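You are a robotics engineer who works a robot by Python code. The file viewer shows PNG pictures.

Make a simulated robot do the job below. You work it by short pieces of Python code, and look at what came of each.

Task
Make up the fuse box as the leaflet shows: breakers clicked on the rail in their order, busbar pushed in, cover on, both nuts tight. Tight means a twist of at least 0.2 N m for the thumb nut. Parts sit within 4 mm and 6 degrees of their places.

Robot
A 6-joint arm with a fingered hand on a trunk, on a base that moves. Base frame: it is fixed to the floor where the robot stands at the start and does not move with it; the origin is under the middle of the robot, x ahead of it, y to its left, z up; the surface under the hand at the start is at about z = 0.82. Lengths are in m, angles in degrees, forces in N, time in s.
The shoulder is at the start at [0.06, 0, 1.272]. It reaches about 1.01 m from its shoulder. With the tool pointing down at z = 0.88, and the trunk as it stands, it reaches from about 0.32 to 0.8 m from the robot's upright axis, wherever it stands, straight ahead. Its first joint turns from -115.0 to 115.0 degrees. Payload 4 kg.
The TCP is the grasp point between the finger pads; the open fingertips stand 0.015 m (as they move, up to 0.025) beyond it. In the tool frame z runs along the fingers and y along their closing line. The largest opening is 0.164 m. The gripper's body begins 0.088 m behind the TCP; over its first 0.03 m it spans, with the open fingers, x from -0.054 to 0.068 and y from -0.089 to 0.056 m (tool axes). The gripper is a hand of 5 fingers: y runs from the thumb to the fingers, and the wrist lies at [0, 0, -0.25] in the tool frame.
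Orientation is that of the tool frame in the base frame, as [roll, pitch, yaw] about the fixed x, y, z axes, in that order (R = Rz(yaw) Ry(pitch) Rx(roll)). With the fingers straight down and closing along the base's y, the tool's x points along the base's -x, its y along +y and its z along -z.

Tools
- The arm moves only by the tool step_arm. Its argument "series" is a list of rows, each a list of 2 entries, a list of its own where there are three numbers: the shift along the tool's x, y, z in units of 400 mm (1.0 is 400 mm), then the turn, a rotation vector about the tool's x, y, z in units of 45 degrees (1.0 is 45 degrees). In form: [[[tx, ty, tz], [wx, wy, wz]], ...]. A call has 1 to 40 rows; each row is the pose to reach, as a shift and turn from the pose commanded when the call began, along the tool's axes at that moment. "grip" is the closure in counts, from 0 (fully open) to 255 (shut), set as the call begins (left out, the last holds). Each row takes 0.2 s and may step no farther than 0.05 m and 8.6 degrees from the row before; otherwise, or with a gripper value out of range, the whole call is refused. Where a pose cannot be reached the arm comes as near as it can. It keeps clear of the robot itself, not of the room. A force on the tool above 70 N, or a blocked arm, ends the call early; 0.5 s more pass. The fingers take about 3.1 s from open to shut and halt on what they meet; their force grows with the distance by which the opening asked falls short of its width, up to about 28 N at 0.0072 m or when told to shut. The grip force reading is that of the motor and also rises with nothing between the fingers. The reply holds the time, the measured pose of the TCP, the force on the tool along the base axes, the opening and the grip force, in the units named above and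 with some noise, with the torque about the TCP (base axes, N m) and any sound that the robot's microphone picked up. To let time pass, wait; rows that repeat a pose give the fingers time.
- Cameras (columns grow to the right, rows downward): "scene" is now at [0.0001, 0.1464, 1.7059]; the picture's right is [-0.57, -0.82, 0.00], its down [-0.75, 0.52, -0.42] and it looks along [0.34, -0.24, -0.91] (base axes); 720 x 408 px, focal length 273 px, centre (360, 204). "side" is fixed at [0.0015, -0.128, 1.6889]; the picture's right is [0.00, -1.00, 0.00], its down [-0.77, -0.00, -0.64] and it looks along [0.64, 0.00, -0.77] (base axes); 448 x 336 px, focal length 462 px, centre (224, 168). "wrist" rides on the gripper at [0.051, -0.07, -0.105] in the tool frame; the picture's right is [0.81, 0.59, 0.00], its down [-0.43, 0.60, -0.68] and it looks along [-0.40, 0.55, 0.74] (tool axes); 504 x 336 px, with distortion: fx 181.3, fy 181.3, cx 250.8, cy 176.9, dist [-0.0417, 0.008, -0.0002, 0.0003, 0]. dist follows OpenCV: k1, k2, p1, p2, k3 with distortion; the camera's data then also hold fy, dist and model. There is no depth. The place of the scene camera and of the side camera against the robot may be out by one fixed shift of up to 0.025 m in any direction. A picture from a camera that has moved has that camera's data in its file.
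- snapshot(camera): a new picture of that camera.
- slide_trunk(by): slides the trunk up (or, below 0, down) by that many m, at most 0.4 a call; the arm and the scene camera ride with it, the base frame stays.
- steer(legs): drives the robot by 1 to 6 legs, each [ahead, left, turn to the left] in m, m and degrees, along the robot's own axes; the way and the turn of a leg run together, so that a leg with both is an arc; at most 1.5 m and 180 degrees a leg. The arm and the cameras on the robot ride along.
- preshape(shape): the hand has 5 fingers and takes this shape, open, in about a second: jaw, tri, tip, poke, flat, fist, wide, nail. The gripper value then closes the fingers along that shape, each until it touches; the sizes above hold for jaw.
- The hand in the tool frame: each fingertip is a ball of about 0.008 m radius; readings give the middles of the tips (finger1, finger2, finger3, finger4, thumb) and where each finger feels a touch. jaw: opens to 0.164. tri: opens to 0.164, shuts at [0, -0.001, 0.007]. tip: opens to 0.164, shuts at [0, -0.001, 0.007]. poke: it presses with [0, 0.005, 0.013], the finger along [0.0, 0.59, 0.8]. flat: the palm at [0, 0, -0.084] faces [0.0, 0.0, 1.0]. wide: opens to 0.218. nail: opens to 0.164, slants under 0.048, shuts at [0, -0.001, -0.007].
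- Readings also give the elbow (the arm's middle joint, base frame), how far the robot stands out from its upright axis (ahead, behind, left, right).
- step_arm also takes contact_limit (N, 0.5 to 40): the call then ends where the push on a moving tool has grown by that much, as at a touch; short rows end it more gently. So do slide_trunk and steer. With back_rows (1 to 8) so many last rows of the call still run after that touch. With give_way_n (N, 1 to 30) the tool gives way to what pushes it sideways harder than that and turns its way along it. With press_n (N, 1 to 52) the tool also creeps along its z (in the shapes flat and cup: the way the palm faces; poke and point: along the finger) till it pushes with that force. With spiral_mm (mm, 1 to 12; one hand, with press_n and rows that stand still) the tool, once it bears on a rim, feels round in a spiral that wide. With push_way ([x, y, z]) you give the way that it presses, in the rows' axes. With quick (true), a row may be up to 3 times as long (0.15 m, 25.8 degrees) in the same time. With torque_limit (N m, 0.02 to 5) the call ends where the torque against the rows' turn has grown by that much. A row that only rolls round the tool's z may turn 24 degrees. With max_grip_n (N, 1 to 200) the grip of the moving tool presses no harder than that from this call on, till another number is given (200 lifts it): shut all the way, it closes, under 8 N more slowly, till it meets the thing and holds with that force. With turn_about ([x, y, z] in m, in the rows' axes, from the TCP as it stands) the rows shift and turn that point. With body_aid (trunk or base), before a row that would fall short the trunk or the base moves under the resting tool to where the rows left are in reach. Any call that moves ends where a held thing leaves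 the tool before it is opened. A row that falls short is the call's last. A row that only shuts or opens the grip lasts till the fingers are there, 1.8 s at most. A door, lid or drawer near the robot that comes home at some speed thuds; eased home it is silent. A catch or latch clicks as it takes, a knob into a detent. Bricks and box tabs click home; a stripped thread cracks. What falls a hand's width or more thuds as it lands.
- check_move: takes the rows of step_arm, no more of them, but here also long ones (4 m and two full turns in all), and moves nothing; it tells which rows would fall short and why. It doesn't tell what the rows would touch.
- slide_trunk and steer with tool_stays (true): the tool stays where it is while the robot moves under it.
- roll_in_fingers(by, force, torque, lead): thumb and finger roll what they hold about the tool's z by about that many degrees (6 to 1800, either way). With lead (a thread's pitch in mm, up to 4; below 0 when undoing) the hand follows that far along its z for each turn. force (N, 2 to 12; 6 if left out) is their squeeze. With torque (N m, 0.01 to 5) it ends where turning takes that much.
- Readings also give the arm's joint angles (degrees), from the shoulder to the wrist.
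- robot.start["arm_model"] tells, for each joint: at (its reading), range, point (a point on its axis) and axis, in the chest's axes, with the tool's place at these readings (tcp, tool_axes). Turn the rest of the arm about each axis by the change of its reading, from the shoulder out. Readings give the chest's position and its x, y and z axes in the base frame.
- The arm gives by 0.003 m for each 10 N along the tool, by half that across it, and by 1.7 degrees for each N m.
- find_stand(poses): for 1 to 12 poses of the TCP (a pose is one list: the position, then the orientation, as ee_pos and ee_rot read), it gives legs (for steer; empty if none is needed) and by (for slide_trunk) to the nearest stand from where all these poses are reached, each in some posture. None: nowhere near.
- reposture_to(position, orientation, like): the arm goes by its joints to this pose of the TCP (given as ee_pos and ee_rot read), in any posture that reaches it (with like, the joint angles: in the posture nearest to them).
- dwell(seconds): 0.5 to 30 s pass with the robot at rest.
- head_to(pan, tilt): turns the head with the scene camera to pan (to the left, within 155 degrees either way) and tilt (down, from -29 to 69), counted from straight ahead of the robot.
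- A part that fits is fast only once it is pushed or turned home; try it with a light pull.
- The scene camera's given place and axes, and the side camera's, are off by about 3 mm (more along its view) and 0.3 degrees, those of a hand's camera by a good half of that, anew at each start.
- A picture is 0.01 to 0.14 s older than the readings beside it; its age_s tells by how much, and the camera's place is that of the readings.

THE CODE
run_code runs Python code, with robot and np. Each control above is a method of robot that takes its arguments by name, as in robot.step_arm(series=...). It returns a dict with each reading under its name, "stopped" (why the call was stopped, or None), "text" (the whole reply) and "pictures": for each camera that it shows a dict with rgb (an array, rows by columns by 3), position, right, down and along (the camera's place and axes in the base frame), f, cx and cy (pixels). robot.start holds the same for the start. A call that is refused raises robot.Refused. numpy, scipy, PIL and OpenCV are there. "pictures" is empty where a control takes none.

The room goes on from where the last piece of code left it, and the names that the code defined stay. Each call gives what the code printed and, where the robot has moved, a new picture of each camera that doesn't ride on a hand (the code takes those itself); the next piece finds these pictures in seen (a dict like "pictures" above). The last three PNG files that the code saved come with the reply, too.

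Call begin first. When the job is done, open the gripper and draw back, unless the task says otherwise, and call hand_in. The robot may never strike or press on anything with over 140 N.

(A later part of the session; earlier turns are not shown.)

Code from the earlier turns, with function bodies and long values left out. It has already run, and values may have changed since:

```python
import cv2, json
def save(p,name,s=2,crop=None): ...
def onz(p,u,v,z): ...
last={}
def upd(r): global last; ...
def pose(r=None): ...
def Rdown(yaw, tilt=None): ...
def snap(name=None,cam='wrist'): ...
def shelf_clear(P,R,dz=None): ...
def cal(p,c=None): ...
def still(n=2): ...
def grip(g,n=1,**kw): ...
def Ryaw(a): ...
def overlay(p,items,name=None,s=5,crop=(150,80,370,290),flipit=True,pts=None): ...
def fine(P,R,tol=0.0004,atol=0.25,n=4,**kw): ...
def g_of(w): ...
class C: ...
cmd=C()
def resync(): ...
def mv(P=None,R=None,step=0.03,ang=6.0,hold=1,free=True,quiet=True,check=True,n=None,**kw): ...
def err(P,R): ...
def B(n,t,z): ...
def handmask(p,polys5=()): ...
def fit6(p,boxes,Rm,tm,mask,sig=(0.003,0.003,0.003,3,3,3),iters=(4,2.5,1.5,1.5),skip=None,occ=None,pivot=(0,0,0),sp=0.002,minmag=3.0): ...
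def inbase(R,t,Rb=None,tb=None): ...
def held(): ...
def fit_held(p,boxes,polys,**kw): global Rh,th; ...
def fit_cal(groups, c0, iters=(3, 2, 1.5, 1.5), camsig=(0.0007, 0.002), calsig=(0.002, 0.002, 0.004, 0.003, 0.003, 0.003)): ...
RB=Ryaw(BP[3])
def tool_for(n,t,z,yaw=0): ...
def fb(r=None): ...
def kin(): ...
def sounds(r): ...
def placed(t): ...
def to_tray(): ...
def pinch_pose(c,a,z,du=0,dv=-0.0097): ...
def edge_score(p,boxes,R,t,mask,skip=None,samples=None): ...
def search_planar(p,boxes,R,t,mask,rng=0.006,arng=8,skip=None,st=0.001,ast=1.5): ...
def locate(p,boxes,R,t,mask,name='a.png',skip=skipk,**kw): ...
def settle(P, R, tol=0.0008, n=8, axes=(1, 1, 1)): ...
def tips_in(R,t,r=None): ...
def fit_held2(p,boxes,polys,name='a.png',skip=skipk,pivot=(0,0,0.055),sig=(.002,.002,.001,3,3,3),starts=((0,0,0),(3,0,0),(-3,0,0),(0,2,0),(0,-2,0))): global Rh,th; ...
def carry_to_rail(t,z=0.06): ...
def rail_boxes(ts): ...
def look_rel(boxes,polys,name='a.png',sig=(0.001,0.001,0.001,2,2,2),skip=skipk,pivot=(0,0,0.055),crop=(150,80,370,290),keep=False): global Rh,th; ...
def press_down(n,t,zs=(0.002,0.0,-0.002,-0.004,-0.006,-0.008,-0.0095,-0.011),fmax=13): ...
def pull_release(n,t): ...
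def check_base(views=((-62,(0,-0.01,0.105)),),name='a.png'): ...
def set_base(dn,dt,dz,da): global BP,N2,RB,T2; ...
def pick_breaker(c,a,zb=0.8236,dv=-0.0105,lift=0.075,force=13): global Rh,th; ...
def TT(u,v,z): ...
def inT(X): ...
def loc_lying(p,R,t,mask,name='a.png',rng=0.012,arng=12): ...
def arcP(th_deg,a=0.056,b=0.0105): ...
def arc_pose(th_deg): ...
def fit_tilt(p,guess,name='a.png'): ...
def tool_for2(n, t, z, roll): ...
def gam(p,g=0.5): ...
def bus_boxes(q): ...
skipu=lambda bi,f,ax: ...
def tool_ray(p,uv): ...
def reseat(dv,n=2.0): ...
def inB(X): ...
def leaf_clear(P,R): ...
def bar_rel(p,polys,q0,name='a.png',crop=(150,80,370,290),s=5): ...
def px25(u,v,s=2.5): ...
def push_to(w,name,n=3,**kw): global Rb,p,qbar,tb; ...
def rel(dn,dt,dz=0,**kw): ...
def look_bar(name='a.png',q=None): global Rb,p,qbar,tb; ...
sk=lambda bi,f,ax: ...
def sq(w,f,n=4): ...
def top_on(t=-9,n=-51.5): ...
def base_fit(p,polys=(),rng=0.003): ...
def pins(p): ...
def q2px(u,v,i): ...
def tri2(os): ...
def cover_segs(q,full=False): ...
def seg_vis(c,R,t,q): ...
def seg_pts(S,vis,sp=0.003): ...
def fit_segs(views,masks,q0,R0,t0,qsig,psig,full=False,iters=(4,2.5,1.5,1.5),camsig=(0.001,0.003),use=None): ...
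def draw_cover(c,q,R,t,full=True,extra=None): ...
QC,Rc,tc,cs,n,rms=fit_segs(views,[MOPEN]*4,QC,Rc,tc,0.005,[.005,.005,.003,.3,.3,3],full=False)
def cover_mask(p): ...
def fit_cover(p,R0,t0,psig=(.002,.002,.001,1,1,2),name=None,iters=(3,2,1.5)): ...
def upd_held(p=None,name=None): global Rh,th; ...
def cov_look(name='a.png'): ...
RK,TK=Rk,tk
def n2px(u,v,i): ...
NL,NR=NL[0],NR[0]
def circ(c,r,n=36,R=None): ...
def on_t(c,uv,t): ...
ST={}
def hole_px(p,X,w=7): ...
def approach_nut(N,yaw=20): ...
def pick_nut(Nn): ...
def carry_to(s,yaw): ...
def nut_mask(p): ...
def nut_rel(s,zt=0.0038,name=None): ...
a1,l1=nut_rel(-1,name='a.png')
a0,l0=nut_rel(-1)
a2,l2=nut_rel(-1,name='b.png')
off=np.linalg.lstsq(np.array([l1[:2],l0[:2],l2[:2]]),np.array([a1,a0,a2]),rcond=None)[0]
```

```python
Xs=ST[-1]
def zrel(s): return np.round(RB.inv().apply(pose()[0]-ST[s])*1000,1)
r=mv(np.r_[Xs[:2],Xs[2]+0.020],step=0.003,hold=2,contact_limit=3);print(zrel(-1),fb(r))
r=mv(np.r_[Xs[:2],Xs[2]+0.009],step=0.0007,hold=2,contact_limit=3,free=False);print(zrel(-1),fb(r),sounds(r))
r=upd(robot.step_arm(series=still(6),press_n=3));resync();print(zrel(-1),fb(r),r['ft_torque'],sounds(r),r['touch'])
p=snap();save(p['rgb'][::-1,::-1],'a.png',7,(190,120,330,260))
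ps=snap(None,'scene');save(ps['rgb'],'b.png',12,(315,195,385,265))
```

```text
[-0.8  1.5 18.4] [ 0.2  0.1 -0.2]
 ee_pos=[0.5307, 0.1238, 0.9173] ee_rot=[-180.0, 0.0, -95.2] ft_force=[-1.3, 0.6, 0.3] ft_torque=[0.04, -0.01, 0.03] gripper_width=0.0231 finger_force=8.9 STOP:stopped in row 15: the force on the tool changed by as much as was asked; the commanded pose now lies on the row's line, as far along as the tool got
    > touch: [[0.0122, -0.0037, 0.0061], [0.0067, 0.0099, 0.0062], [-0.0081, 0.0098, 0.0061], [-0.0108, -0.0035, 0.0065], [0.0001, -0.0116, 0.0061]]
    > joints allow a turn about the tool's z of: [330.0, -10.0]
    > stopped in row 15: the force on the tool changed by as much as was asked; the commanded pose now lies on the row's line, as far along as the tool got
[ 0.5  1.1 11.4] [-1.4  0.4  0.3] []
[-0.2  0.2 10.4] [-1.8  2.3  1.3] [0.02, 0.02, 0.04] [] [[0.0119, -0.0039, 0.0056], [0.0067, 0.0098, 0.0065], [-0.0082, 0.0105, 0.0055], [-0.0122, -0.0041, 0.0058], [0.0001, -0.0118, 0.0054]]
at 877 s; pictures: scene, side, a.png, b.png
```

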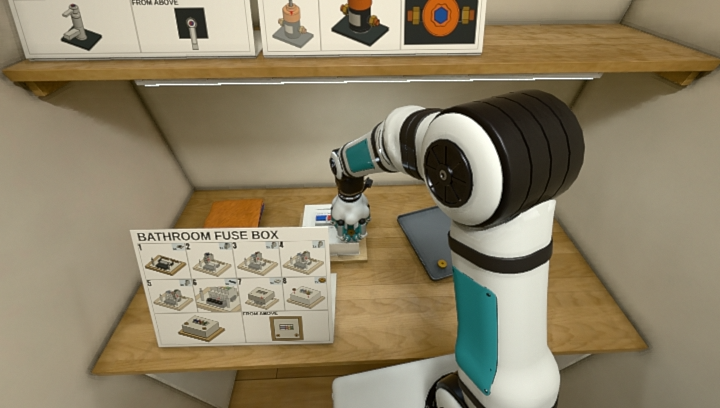

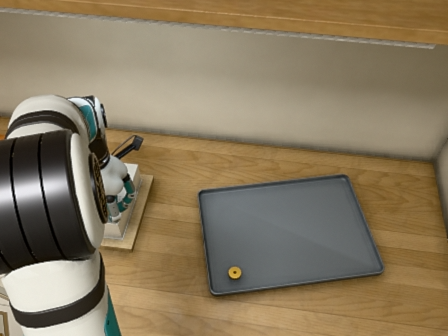

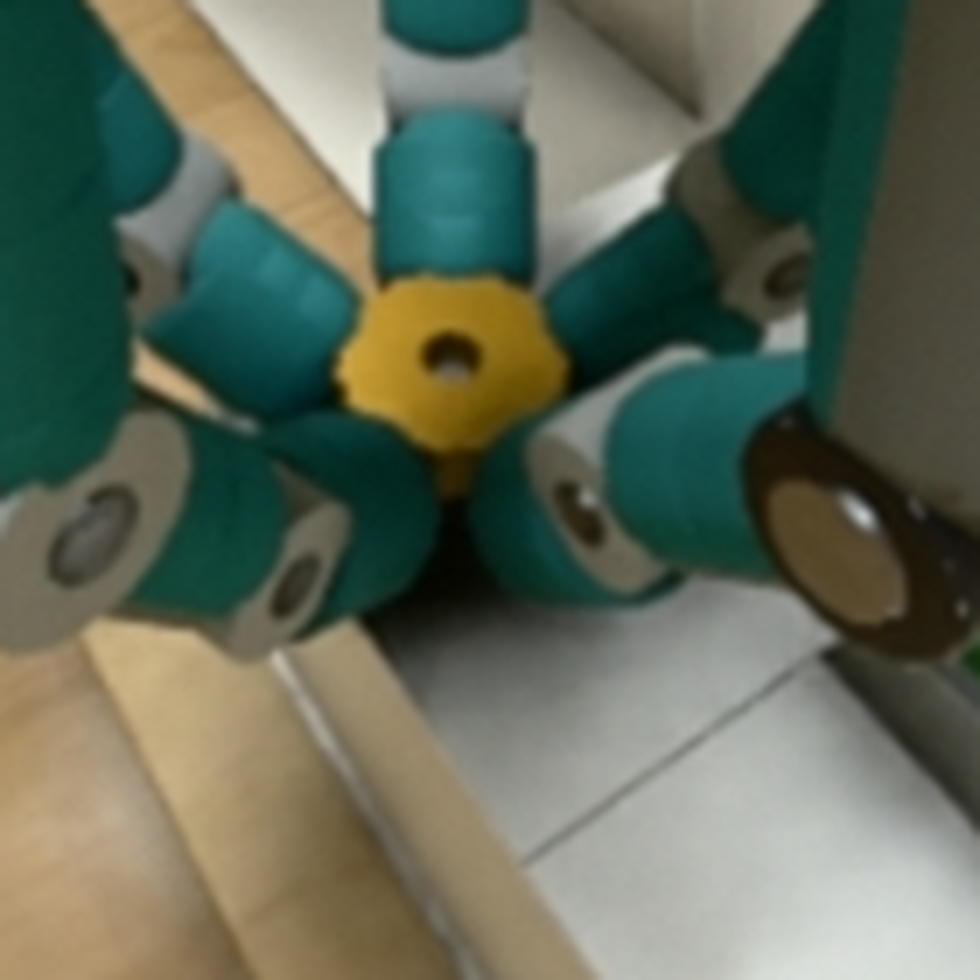

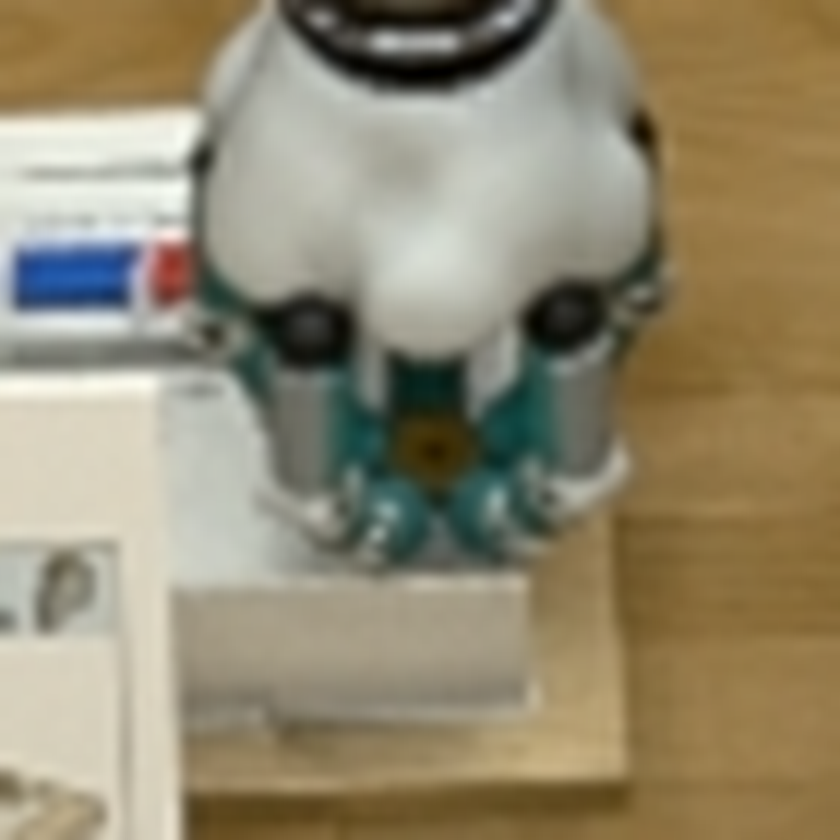

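```python
def yaw_now():
    y=pose()[1].apply([0,1,0]);return np.degrees(np.arctan2(y[1],y[0]))-90
def allow(): return [l.split(':')[1] for l in last['text'].split('\n') if 'allow' in l][0]
def turn(deg,st=10,s=-1,hold=3,**kw):
    n=int(np.ceil(abs(deg)/st));rows=[[[0,0,0],[0,0,deg*(i+1)/n/45]] for i in range(n)]
    r=upd(robot.step_arm(series=rows+[rows[-1]]*hold,**kw));resync()
    print('yaw',round(yaw_now(),1),allow(),'pos',zrel(s),'F',fb(r),'T',r['ft_torque'],'ff',r['finger_force'],sounds(r),r['stopped']);return r
def relieve(k=0.35):
    r=upd(robot.step_arm(series=still(4)));f=fb(r)
    if np.hypot(f[0],f[1])>1.0:
        rel(f[0]*k,f[1]*k,0,step=0.0005,hold=4,free=False);print('relieve',f,'->',fb(last))
relieve()
r=turn(90,press_n=3,torque_limit=0.15)
if not r['stopped']: r=turn(90,press_n=3,torque_limit=0.15)
p=snap();save(p['rgb'][::-1,::-1],'a.png',7,(190,120,330,260))
```

```text
relieve [-2.7  3.3  2.5] -> [-0.8 -0.2  2.4]
yaw -4.9  [240.0, -100.0] pos [-0.4  0.7 10.1] F [ 0.8 -1.1  3. ] T [-0.05, 0.01, 0.03] ff 9.4 [] None
yaw -95.0  [150.0, -190.0] pos [-0.5  0.5  9.7] F [ 1.3 -0.6  2.4] T [0.01, -0.02, 0.02] ff 10.0 [] None
at 885 s; pictures: scene, side, a.png
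```

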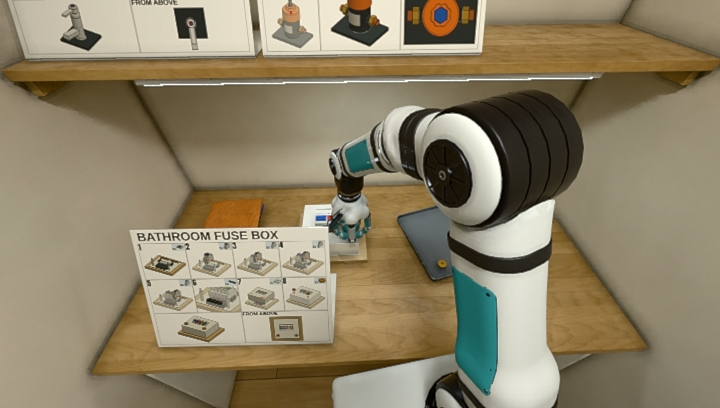

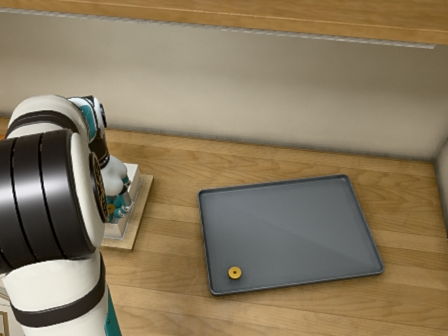

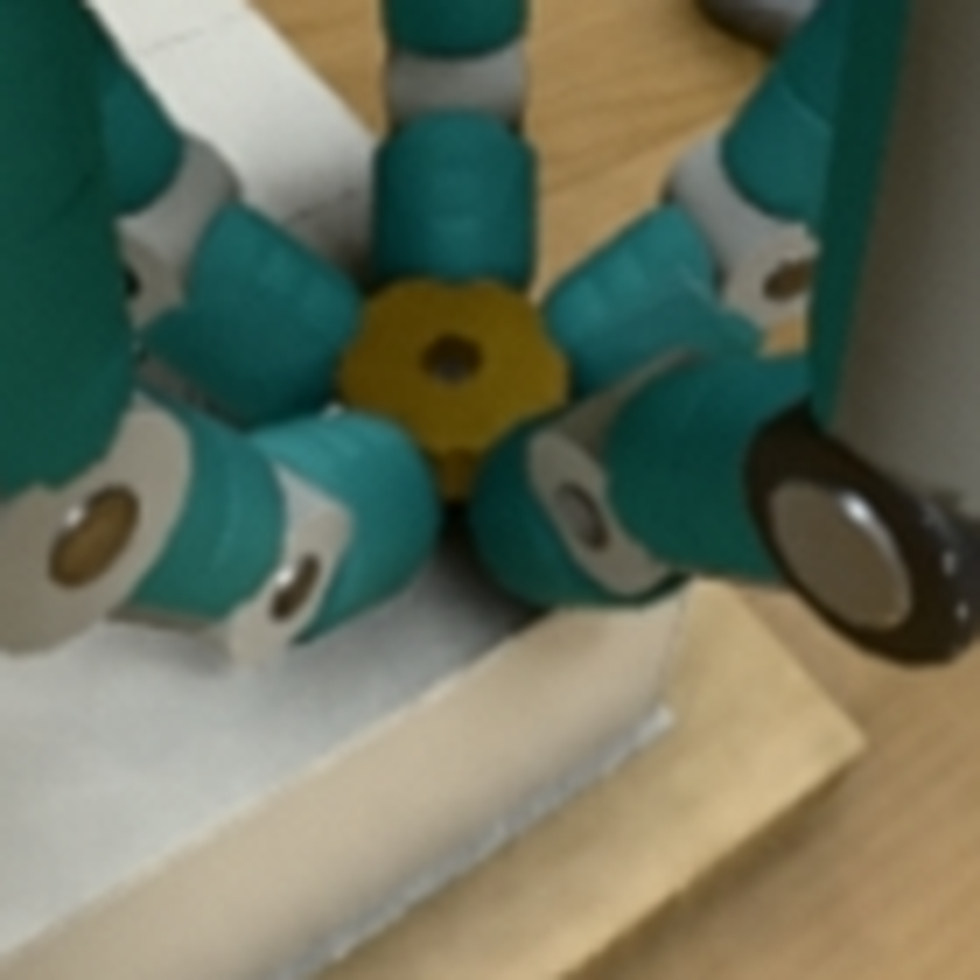

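```python
r=turn(135,press_n=3,torque_limit=0.15)
r=rel(0,0,2.5,step=0.0005,hold=4,free=False);print('pull',zrel(-1),fb(r),r['touch'])
r=rel(0,0,-1.6,step=0.0005,hold=4,free=False);print('back',zrel(-1),fb(r))
p=snap();save(p['rgb'][::-1,::-1],'a.png',7,(190,120,330,260))
```

```text
yaw -229.9  [10.0, -320.0] pos [-0.8  1.   9.4] F [ 1.4 -0.5  2.3] T [0.0, -0.04, 0.03] ff 10.4 [] None
pull [-0.9  0.9  9.8] [ 1.7 -0.3 -2.8] [[0.0115, -0.0037, 0.0055], [0.007, 0.0105, 0.0063], [-0.0077, 0.0093, 0.0065], [-0.0111, -0.0041, 0.0058], [-0.0004, -0.0124, 0.0065]]
back [-0.8  1.   9.8] [ 0.6 -0.4  0.3]
at 892 s; pictures: scene, side, a.png
```

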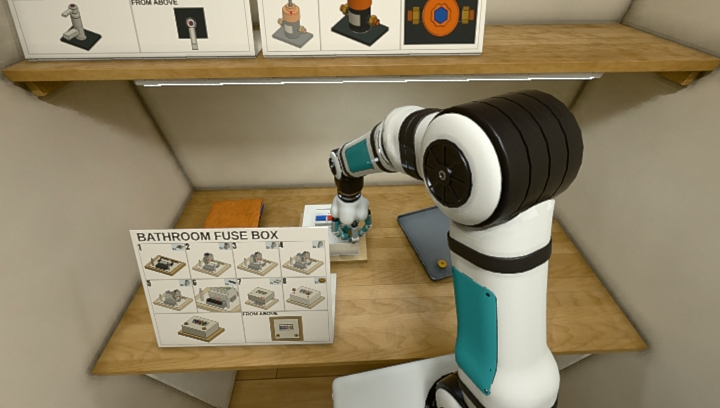

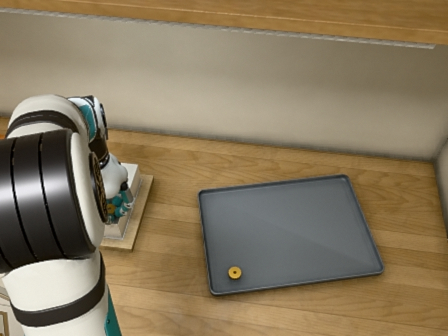

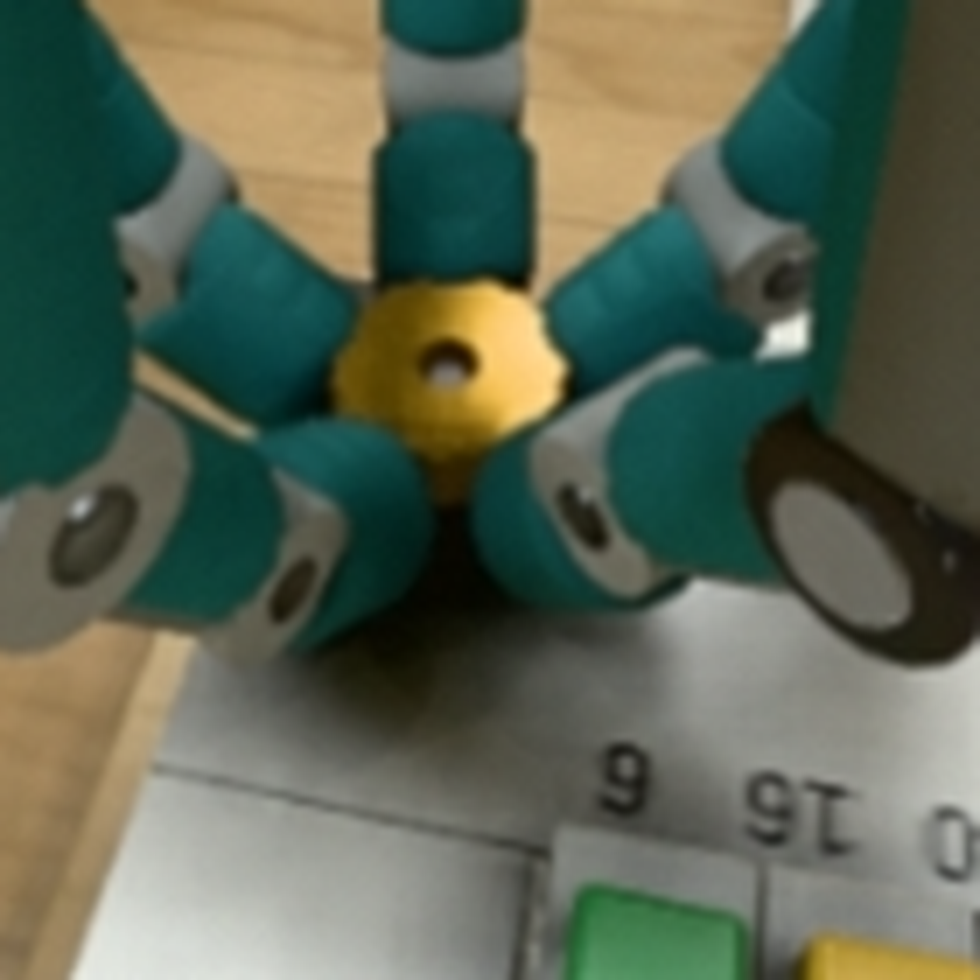

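```python
def unload():
    r=upd(robot.step_arm(series=still(3)));f=fb(r)
    if abs(f[2])>0.8 or np.hypot(f[0],f[1])>1.2: rel(f[0]*0.3,f[1]*0.3,f[2]*0.4,step=0.0005,hold=2,free=False)
def regrip(s,back,f=10,dz=0):
    unload();r=grip(g_of(0.033),2)
    if r.get('touch'): print('touch after open',r['touch'])
    n=int(np.ceil(back/20));rows=[[[0,0,-dz/400],[0,0,-back*(i+1)/n/45]] for i in range(n)]
    r=upd(robot.step_arm(series=rows+[rows[-1]]*2));resync()
    if r['stopped'] or r.get('touch'): print('back',r['stopped'],r.get('touch'))
    r=grip(g_of(0.010),5,max_grip_n=f)
    p=snap();P,R=p['ee'];u=hole_px(p,P+R.apply([0,0,0.0038]),6)
    print('regrip: yaw',round(yaw_now(),1),'pos',zrel(s),'F',fb(r),'w',r['gripper_width'],'touch z',[None if t is None else round(t[2]*1000,1) for t in r['touch']],'hole',None if u is None else np.round(u,1))
    return p
def stroke(s,total=315,lim=0.15,parts=3,press=3):
    for i in range(parts):
        r=turn(total/parts,st=10,s=s,press_n=press,torque_limit=lim)
        if r['stopped'] or sounds(r): return r
    return None
for k in range(2):
    p=regrip(-1,315);r=stroke(-1)
    if r is not None: break
p=snap();save(p['rgb'][::-1,::-1],'a.png',7,(190,120,330,260))
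```

```text
regrip: yaw 84.9 pos [-1.8  0.9  7.9] F [ 0.6 -0.4  0.1] w 0.0195 touch z [7.7, 6.5, 7.3, 6.7, 6.8] hole [248.9 164.6]
yaw -20.2  [220.0, -110.0] pos [-0.6  1.3  7.1] F [ 2.1 -1.6  2.8] T [0.02, -0.04, -0.01] ff 10.3 [] None
yaw -125.5  [120.0, -220.0] pos [-0.8  1.3  8.4] F [ 0.5 -3.3  3. ] T [-0.03, -0.02, 0.01] ff 9.8 [] None
yaw -230.1  [10.0, -320.0] pos [-0.8  1.8  8.1] F [ 0.8 -0.7  2.9] T [-0.07, -0.01, 0.04] ff 10.1 [] None
regrip: yaw 85.1 pos [-0.5  1.4  6.7] F [ 0.9 -0.6  1.2] w 0.0205 touch z [6.7, 7.7, 6.2, 5.7, 7.5] hole [249.  165.5]
yaw -20.0  [220.0, -110.0] pos [0.3 0.7 5. ] F [ 0.5 -1.8  2.2] T [-0.04, 0.06, 0.05] ff 10.1 [] None
yaw -125.1  [120.0, -220.0] pos [-0.2  0.9  4.9] F [-1.3 -1.   2.8] T [0.07, 0.04, 0.08] ff 10.2 [] None
yaw -230.1  [10.0, -320.0] pos [-0.4  1.6  7.3] F [ 0.3 -1.2  3.1] T [0.0, -0.06, 0.07] ff 9.9 [] None
at 928 s; pictures: scene, side, a.png
```

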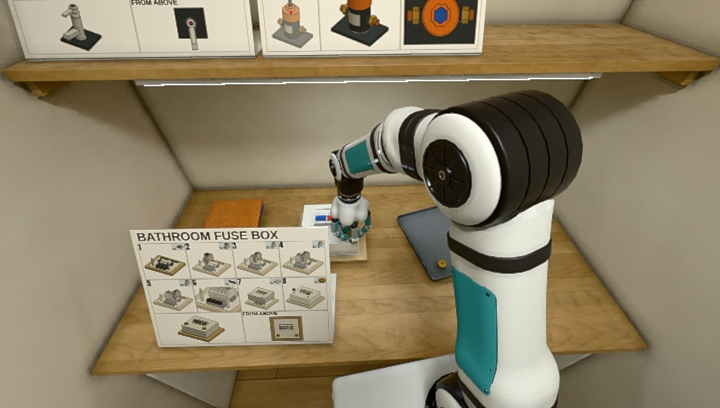

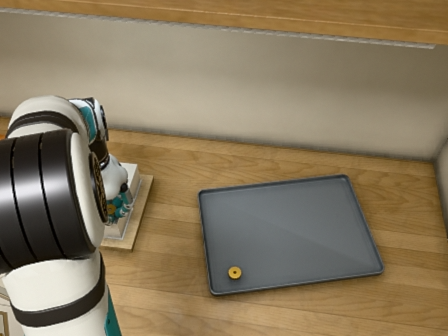

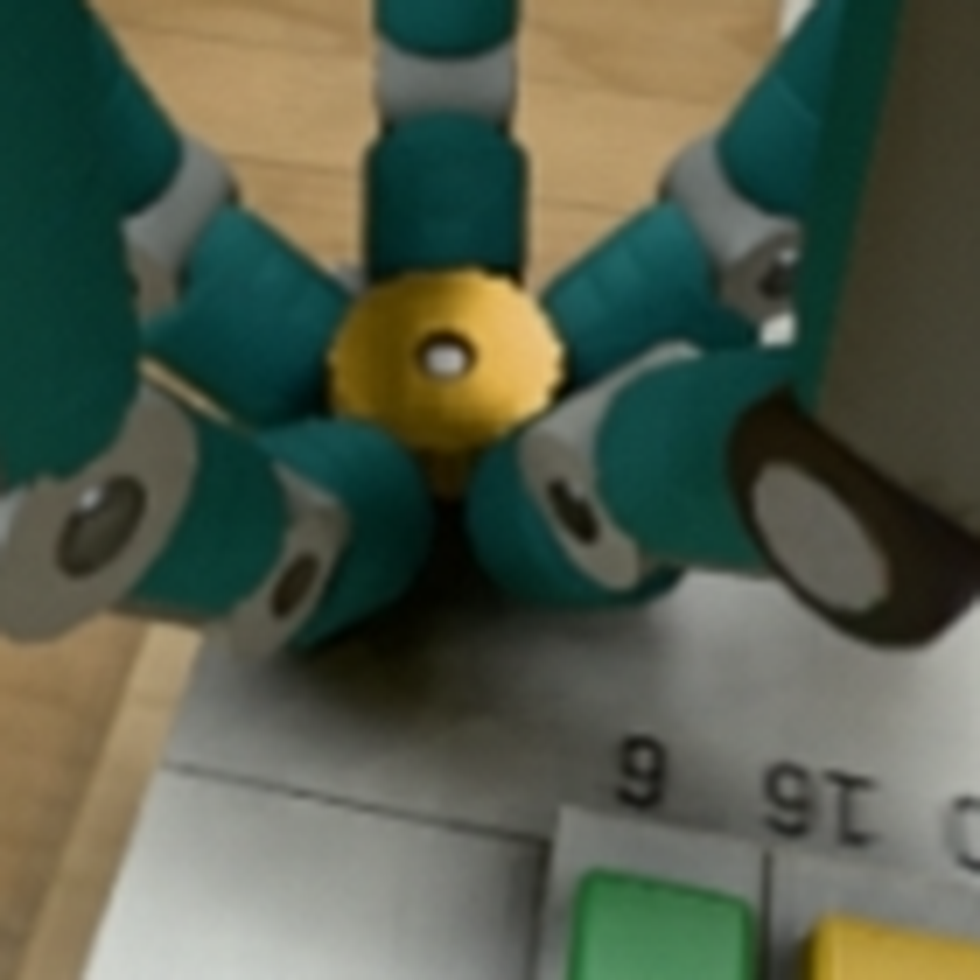

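```python
def torque(n=8):
    Ts=[];Fs=[]
    for i in range(n):
        r=upd(robot.step_arm(series=still(1)));Ts.append(r['ft_torque']);Fs.append(r['ft_force'])
    return np.round(np.mean(Ts,0),3),np.round(np.std(Ts,0)[2]/np.sqrt(n),3),np.round(np.mean(Fs,0),1)
print(torque());print(last['touch'],last['fingertips'])
unload();grip(g_of(0.033),2);print('free',torque())
p=snap();save(p['rgb'][::-1,::-1],'a.png',7,(190,120,330,260))
```

```text
(array([-0.001, -0.085,  0.088]), np.float64(0.007), array([ 0.1, -1.2,  2.9]))
[[0.0132, -0.0034, 0.0069], [0.0081, 0.0122, 0.0089], [-0.008, 0.0093, 0.0059], [-0.0111, -0.0046, 0.0058], [-0.0002, -0.014, 0.0088]] [[0.0174, -0.0055, 0.0071], [0.0115, 0.015, 0.0073], [-0.011, 0.0151, 0.0063], [-0.0178, -0.0048, 0.0053], [0.0, -0.0171, 0.0074]]
free (array([0.   , 0.001, 0.004]), np.float64(0.006), array([-0. , -0.2, -0. ]))
at 936 s; pictures: scene, side, a.png
```

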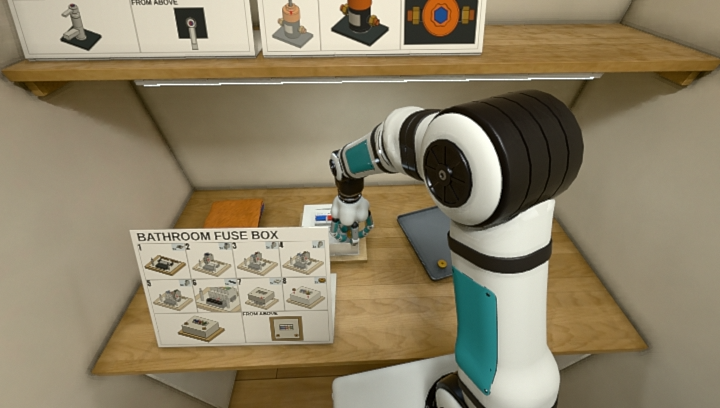

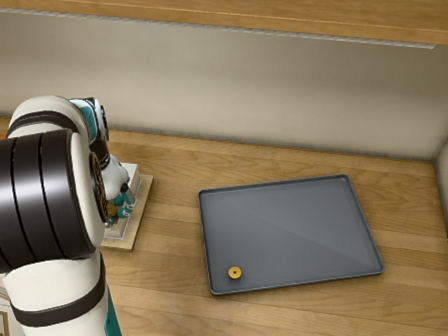

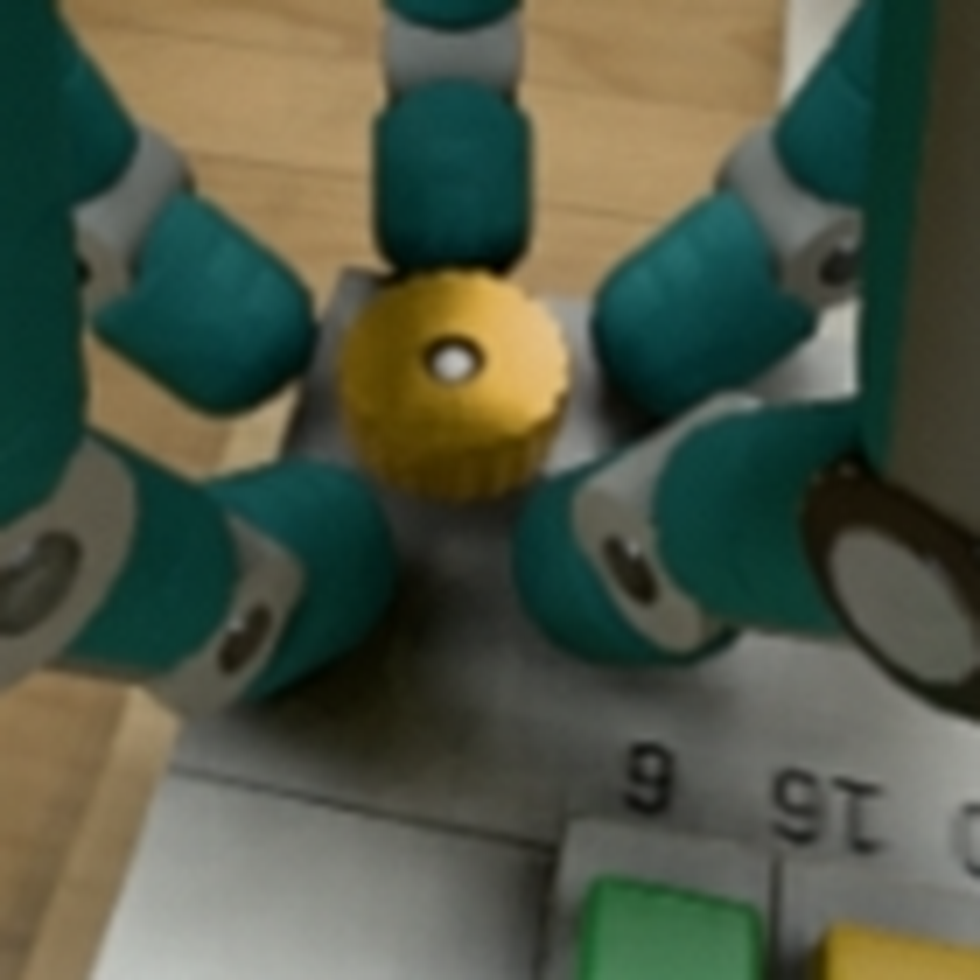

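```python
p=regrip(-1,315,f=20,dz=1.0)
print(torque(4))
for i in range(3):
    r=turn(20,st=4,torque_limit=0.2);print(torque(4),[None if t is None else round(t[2]*1000,1) for t in last['touch']])
    if r['stopped']: break
p=snap();save(p['rgb'][::-1,::-1],'a.png',7,(190,120,330,260))
```

```text
regrip: yaw 84.9 pos [-0.1 -0.1  6.7] F [0.9 0.5 0.1] w 0.022 touch z [6.1, 5.3, 5.1, 6.3, 5.7] hole [247.9 164.6]
(array([ 0.015, -0.027,  0.02 ]), np.float64(0.011), array([ 2. ,  2.7, -0.1]))
yaw 64.8  [310.0, -30.0] pos [-0.1 -0.   6.8] F [ 1.2 -0.2 -0.7] T [0.02, -0.02, 0.0] ff 19.7 [] None
(array([-0.005, -0.002,  0.015]), np.float64(0.004), array([ 1. , -1.2, -3. ])) [6.0, 5.9, 4.9, 5.8, 5.4]
yaw 44.9  [290.0, -50.0] pos [-0.1  0.1  6.9] F [ 0.5 -0.8 -3.6] T [-0.06, -0.02, 0.02] ff 19.6 [] None
(array([-0.027, -0.005,  0.022]), np.float64(0.014), array([ 0.5, -1.4, -3.5])) [6.5, 6.5, 6.0, 5.7, 6.9]
yaw 25.0  [270.0, -70.0] pos [-0.2  0.   6.8] F [ 0.9 -0.9 -1. ] T [-0.05, -0.03, 0.0] ff 20.2 [] None
(array([-0.017,  0.002, -0.002]), np.float64(0.007), array([ 0.8, -0.6, -2.7])) [6.0, 6.2, 5.2, 5.6, 6.7]
at 954 s; pictures: scene, side, a.png
```

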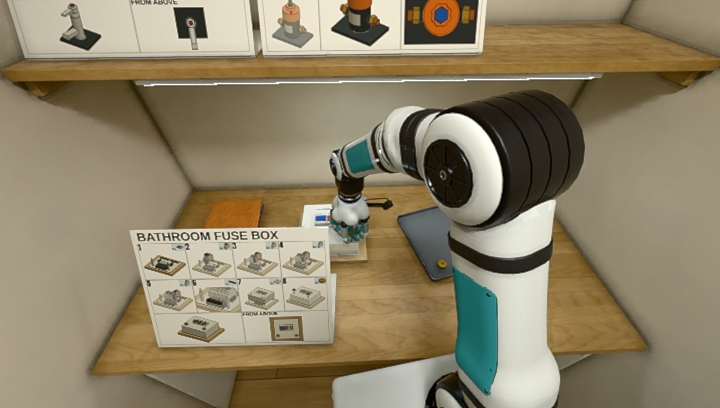

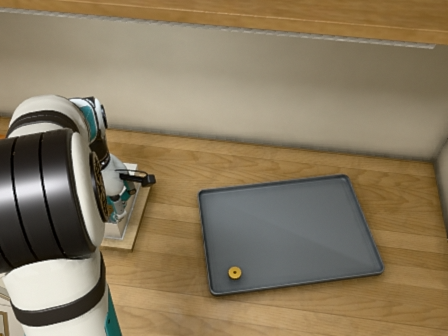

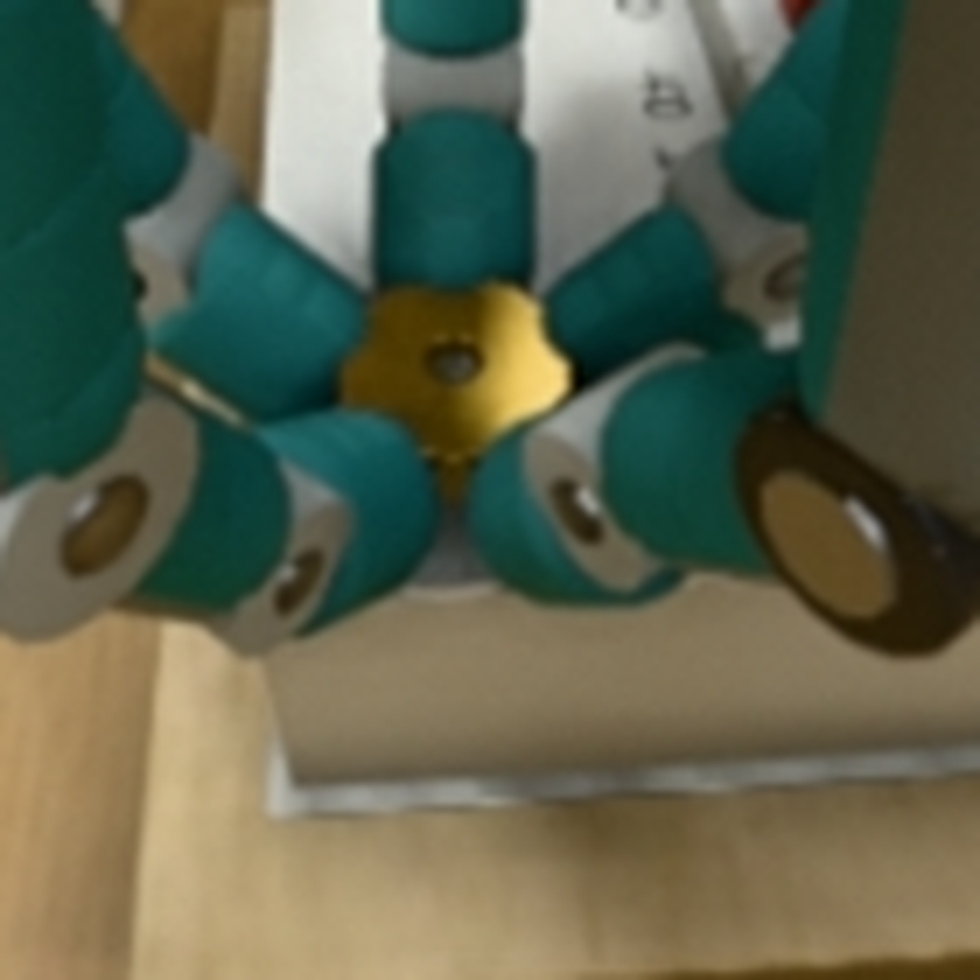

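```python
def screw(deg,s,st=5,lead=1.0,hold=3,**kw):
    n=int(np.ceil(abs(deg)/st));rows=[[[0,0,lead*deg*(i+1)/n/360/400],[0,0,deg*(i+1)/n/45]] for i in range(n)]
    r=upd(robot.step_arm(series=rows+[rows[-1]]*hold,**kw));resync();snd=sounds(r);stp=r['stopped']
    tq=torque(4)
    print('yaw',round(yaw_now(),1),allow(),'pos',zrel(s),'T',tq[0],'F',tq[2],'ff',last['finger_force'],'tz',[None if t is None else round(t[2]*1000,1) for t in last['touch']],snd,stp);return stp,tq[0][2],snd
for i in range(5):
    stp,tz,snd=screw(50,-1,torque_limit=0.18)
    if stp or snd or tz>0.1: break
p=snap();save(p['rgb'][::-1,::-1],'a.png',7,(190,120,330,260))
```

```text
yaw -25.0  [220.0, -120.0] pos [-0.1  0.3  6.8] T [-0.015  0.025  0.015] F [-2.6 -0.4 -3.7] ff 19.8 tz [5.9, 5.6, 5.1, 5.5, 6.5] [] None
yaw -75.2  [170.0, -170.0] pos [-0.1  0.3  6.6] T [0.03  0.005 0.028] F [ 0.2  3.4 -1.9] ff 19.7 tz [5.6, 5.7, 4.8, 6.6, 5.8] [] None
yaw -125.1  [120.0, -220.0] pos [0.1 0.4 6.6] T [ 0.053 -0.035  0.025] F [ 1.5  3.2 -3.4] ff 19.8 tz [5.5, 6.2, 5.1, 6.5, 6.0] [] None
yaw -174.9  [70.0, -270.0] pos [0.4 0.3 6.5] T [0.023 0.    0.012] F [ 1.5  0.2 -3. ] ff 19.8 tz [5.7, 6.3, 5.5, 5.0, 6.3] [] None
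yaw -225.0  [20.0, -320.0] pos [0.3 0.  6.4] T [-0.005 -0.025  0.012] F [ 0.8 -0.6 -3.5] ff 20.0 tz [5.7, 6.4, 4.3, 4.3, 6.0] [] None
at 974 s; pictures: scene, side, a.png
```

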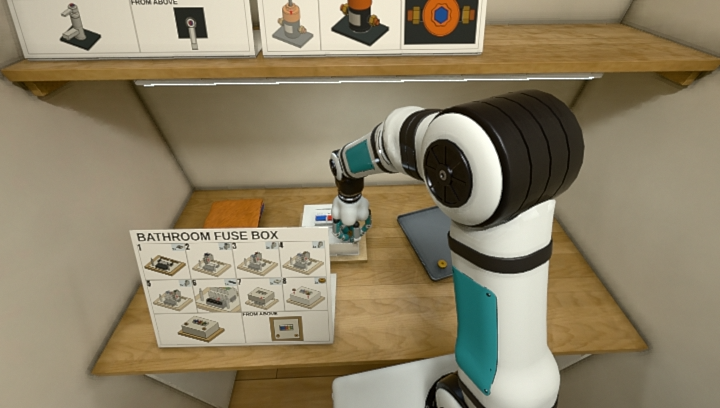

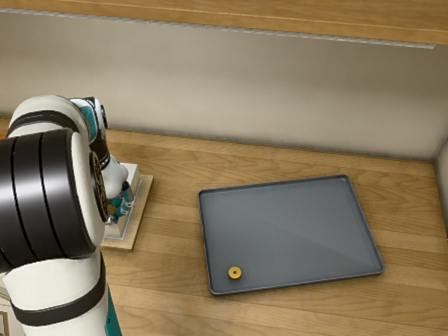

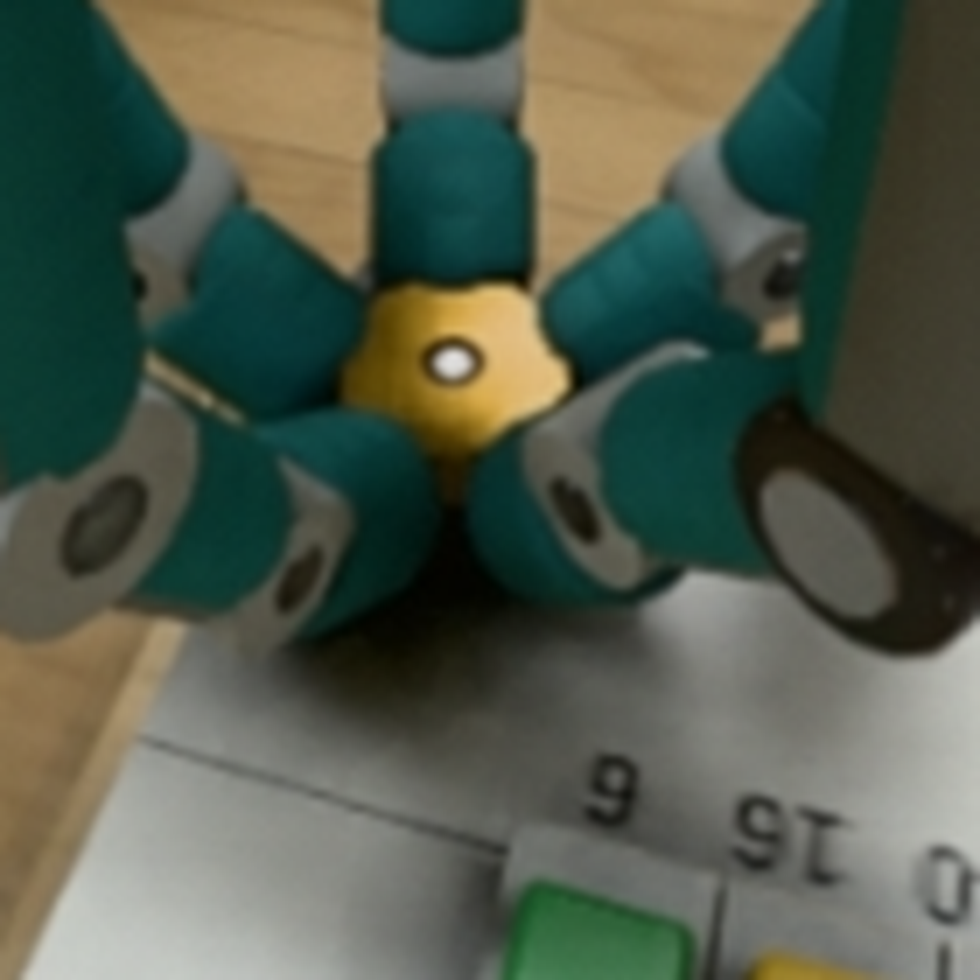

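```python
p=regrip(-1,310,f=20,dz=0.3)
for i in range(6):
    stp,tz,snd=screw(50,-1,lead=0.5,torque_limit=0.18)
    if stp or snd or tz>0.1: break
p=snap();save(p['rgb'][::-1,::-1],'a.png',7,(190,120,330,260))
```

```text
touch after open [[0.0204, -0.0084, 0.016], None, None, None, None]
back None [None, None, None, None, [0.0039, -0.0263, 0.0158]]
regrip: yaw 84.7 pos [-0.7  0.1  4.4] F [0.2 0.3 0.4] w 0.0257 touch z [4.5, 5.0, 4.8, 4.8, 4.5] hole [247.8 165.1]
yaw 35.0  [280.0, -60.0] pos [-1.   1.7  5.2] T [-0.038 -0.02   0.032] F [-0.6 -0.3 -0.2] ff 13.9 tz [4.4, 4.6, 4.7, 4.8, 6.2] [] None
yaw -15.2  [230.0, -110.0] pos [-0.5  1.7  5.1] T [0.015 0.032 0.023] F [-1.2  3.1 -0.2] ff 20.1 tz [5.1, 5.6, 5.5, 5.1, 4.1] [] None
yaw -64.8  [180.0, -160.0] pos [-0.6  1.9  5.3] T [0.012 0.003 0.025] F [ 1.3 -0.4 -0.4] ff 14.0 tz [5.2, 5.8, 4.3, 4.6, 4.2] [] None
yaw -114.9  [130.0, -210.0] pos [-1.2  0.5  4.5] T [-0.008  0.008  0.062] F [ 0.7 -0.9 -0.6] ff 20.1 tz [5.2, 5.0, 5.3, 4.7, 5.4] [] None
yaw -164.5  [80.0, -260.0] pos [-1.5  0.5  4.6] T [ 0.008 -0.032  0.16 ] F [ 1.4  0.4 -3.1] ff 20.0 tz [4.2, 5.6, 4.7, 5.4, 5.1] [] None
at 1008 s; pictures: scene, side, a.png
```

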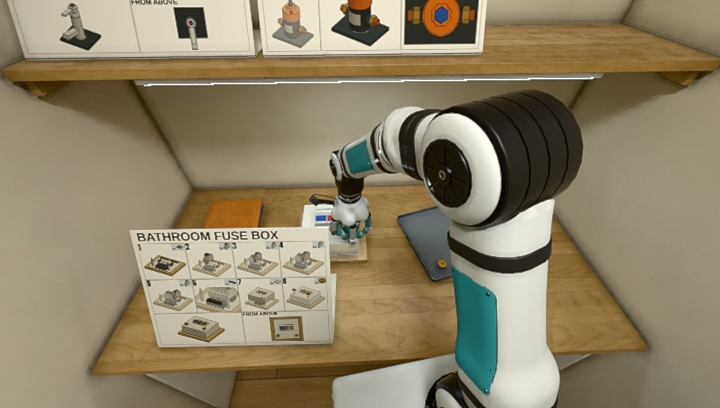

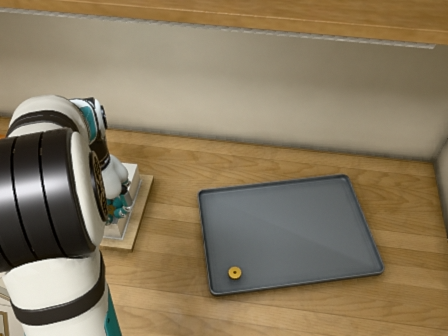

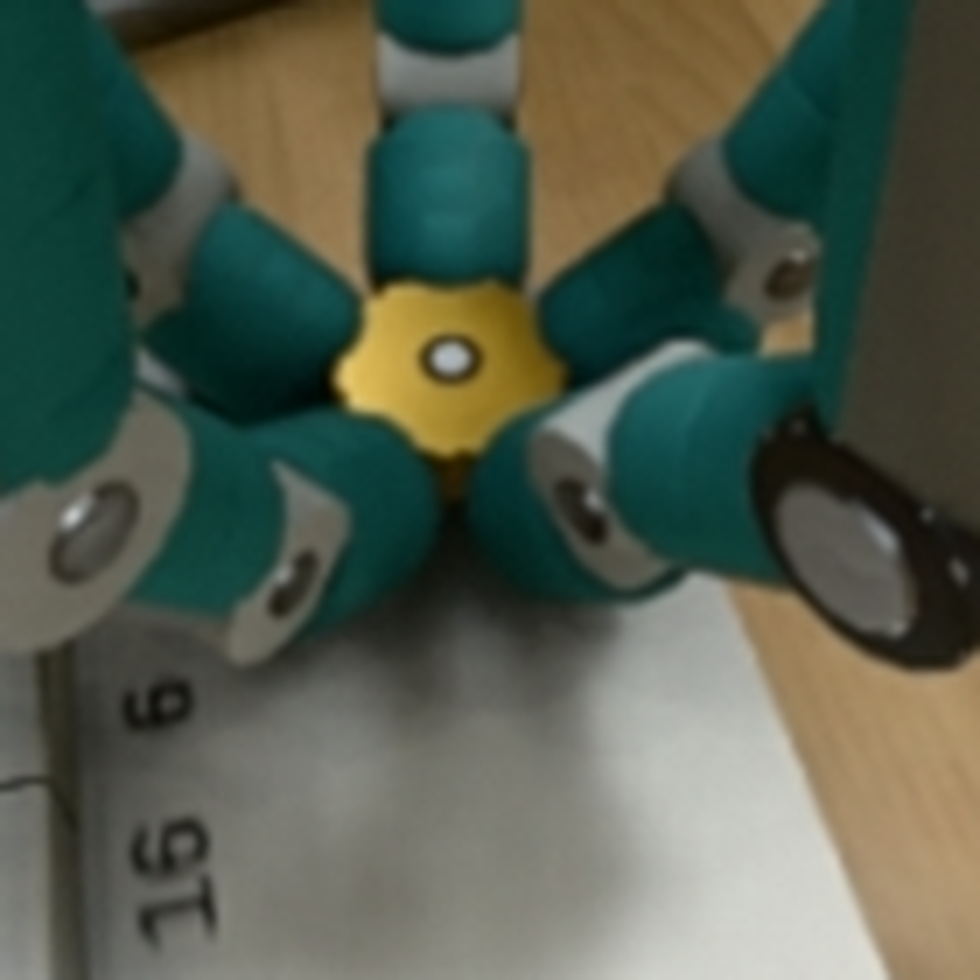

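```python
r=grip(255,3,max_grip_n=28);print(r['finger_force'],torque(4))
for i in range(5):
    stp,tz,snd=screw(14,-1,st=2,lead=0.5,hold=2,torque_limit=0.15)
    if snd or tz>0.27: break
print(torque(10))
p=snap();save(p['rgb'][::-1,::-1],'a.png',7,(190,120,330,260))
```

```text
28.1 (array([-0.01 , -0.042,  0.168]), np.float64(0.011), array([ 1.8,  0.8, -3.7]))
yaw -178.8  [70.0, -270.0] pos [-1.3  0.6  4.1] T [ 0.01  -0.02   0.198] F [ 1.2 -0.6 -0.6] ff 28.2 tz [5.1, 5.2, 4.9, 4.5, 4.0] [] None
yaw -192.6  [50.0, -290.0] pos [-1.1  0.5  4.3] T [-0.     0.002  0.25 ] F [-2.9  0.6 -3. ] ff 27.8 tz [4.8, 4.4, 4.0, 3.9, 4.9] [] None
yaw -206.3  [40.0, -300.0] pos [-1.4  0.5  4.2] T [-0.002 -0.015  0.298] F [ 1.2 -0.4 -0.9] ff 27.9 tz [4.7, 5.3, 5.2, 3.9, 5.9] [] None
(array([-0.01 , -0.029,  0.304]), np.float64(0.007), array([ 0.9, -0.4, -0.9]))
at 1035 s; pictures: scene, side, a.png
```

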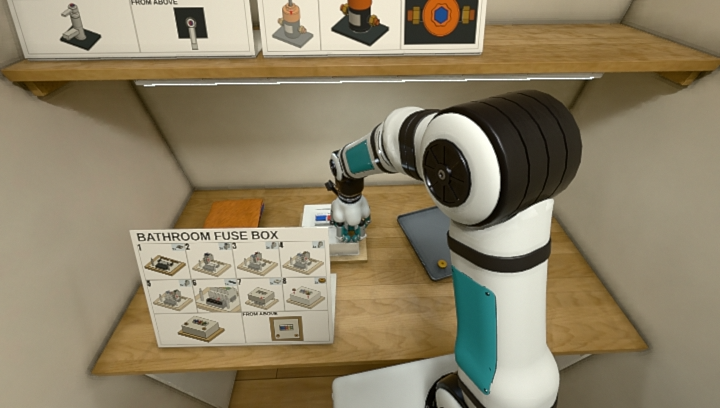

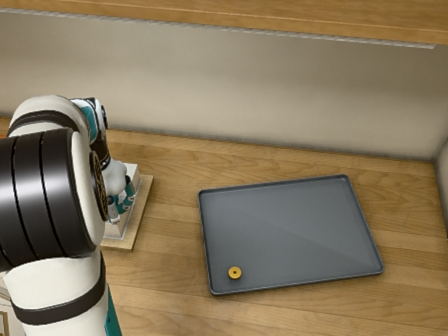

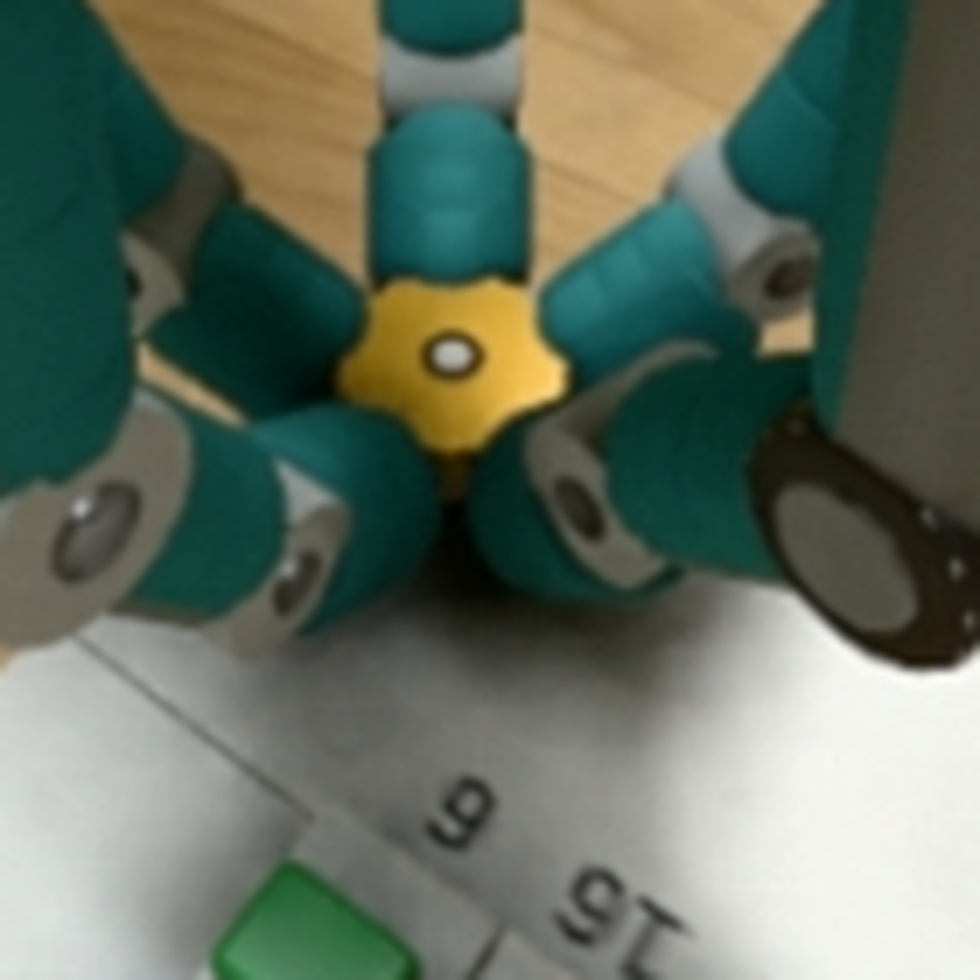

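```python
r=grip(g_of(0.033),3,max_grip_n=6);print(sounds(r),r.get('touch'),r['stopped']);resync()
rel(0,0,12,step=0.003,hold=2)
p=snap();save(p['rgb'][::-1,::-1],'b.png',7,(190,120,330,260))
mv(np.r_[cmd.P[:2],0.95],step=0.01,hold=0)
mv(B(-0.05,-0.18,0.104),step=0.025,hold=0)
mv(None,Rdown(-95),ang=8,hold=0);mv([0.47,-0.1,0.93],Rdown(20),ang=8,hold=0)
p=approach_nut(NL)
```

```text
[] None None
seen [-2.6295  0.8087  0.    ] tcp [ 0.3668 -0.044  15.0157]
at 1052 s; pictures: scene, side, b.png, a.png
```

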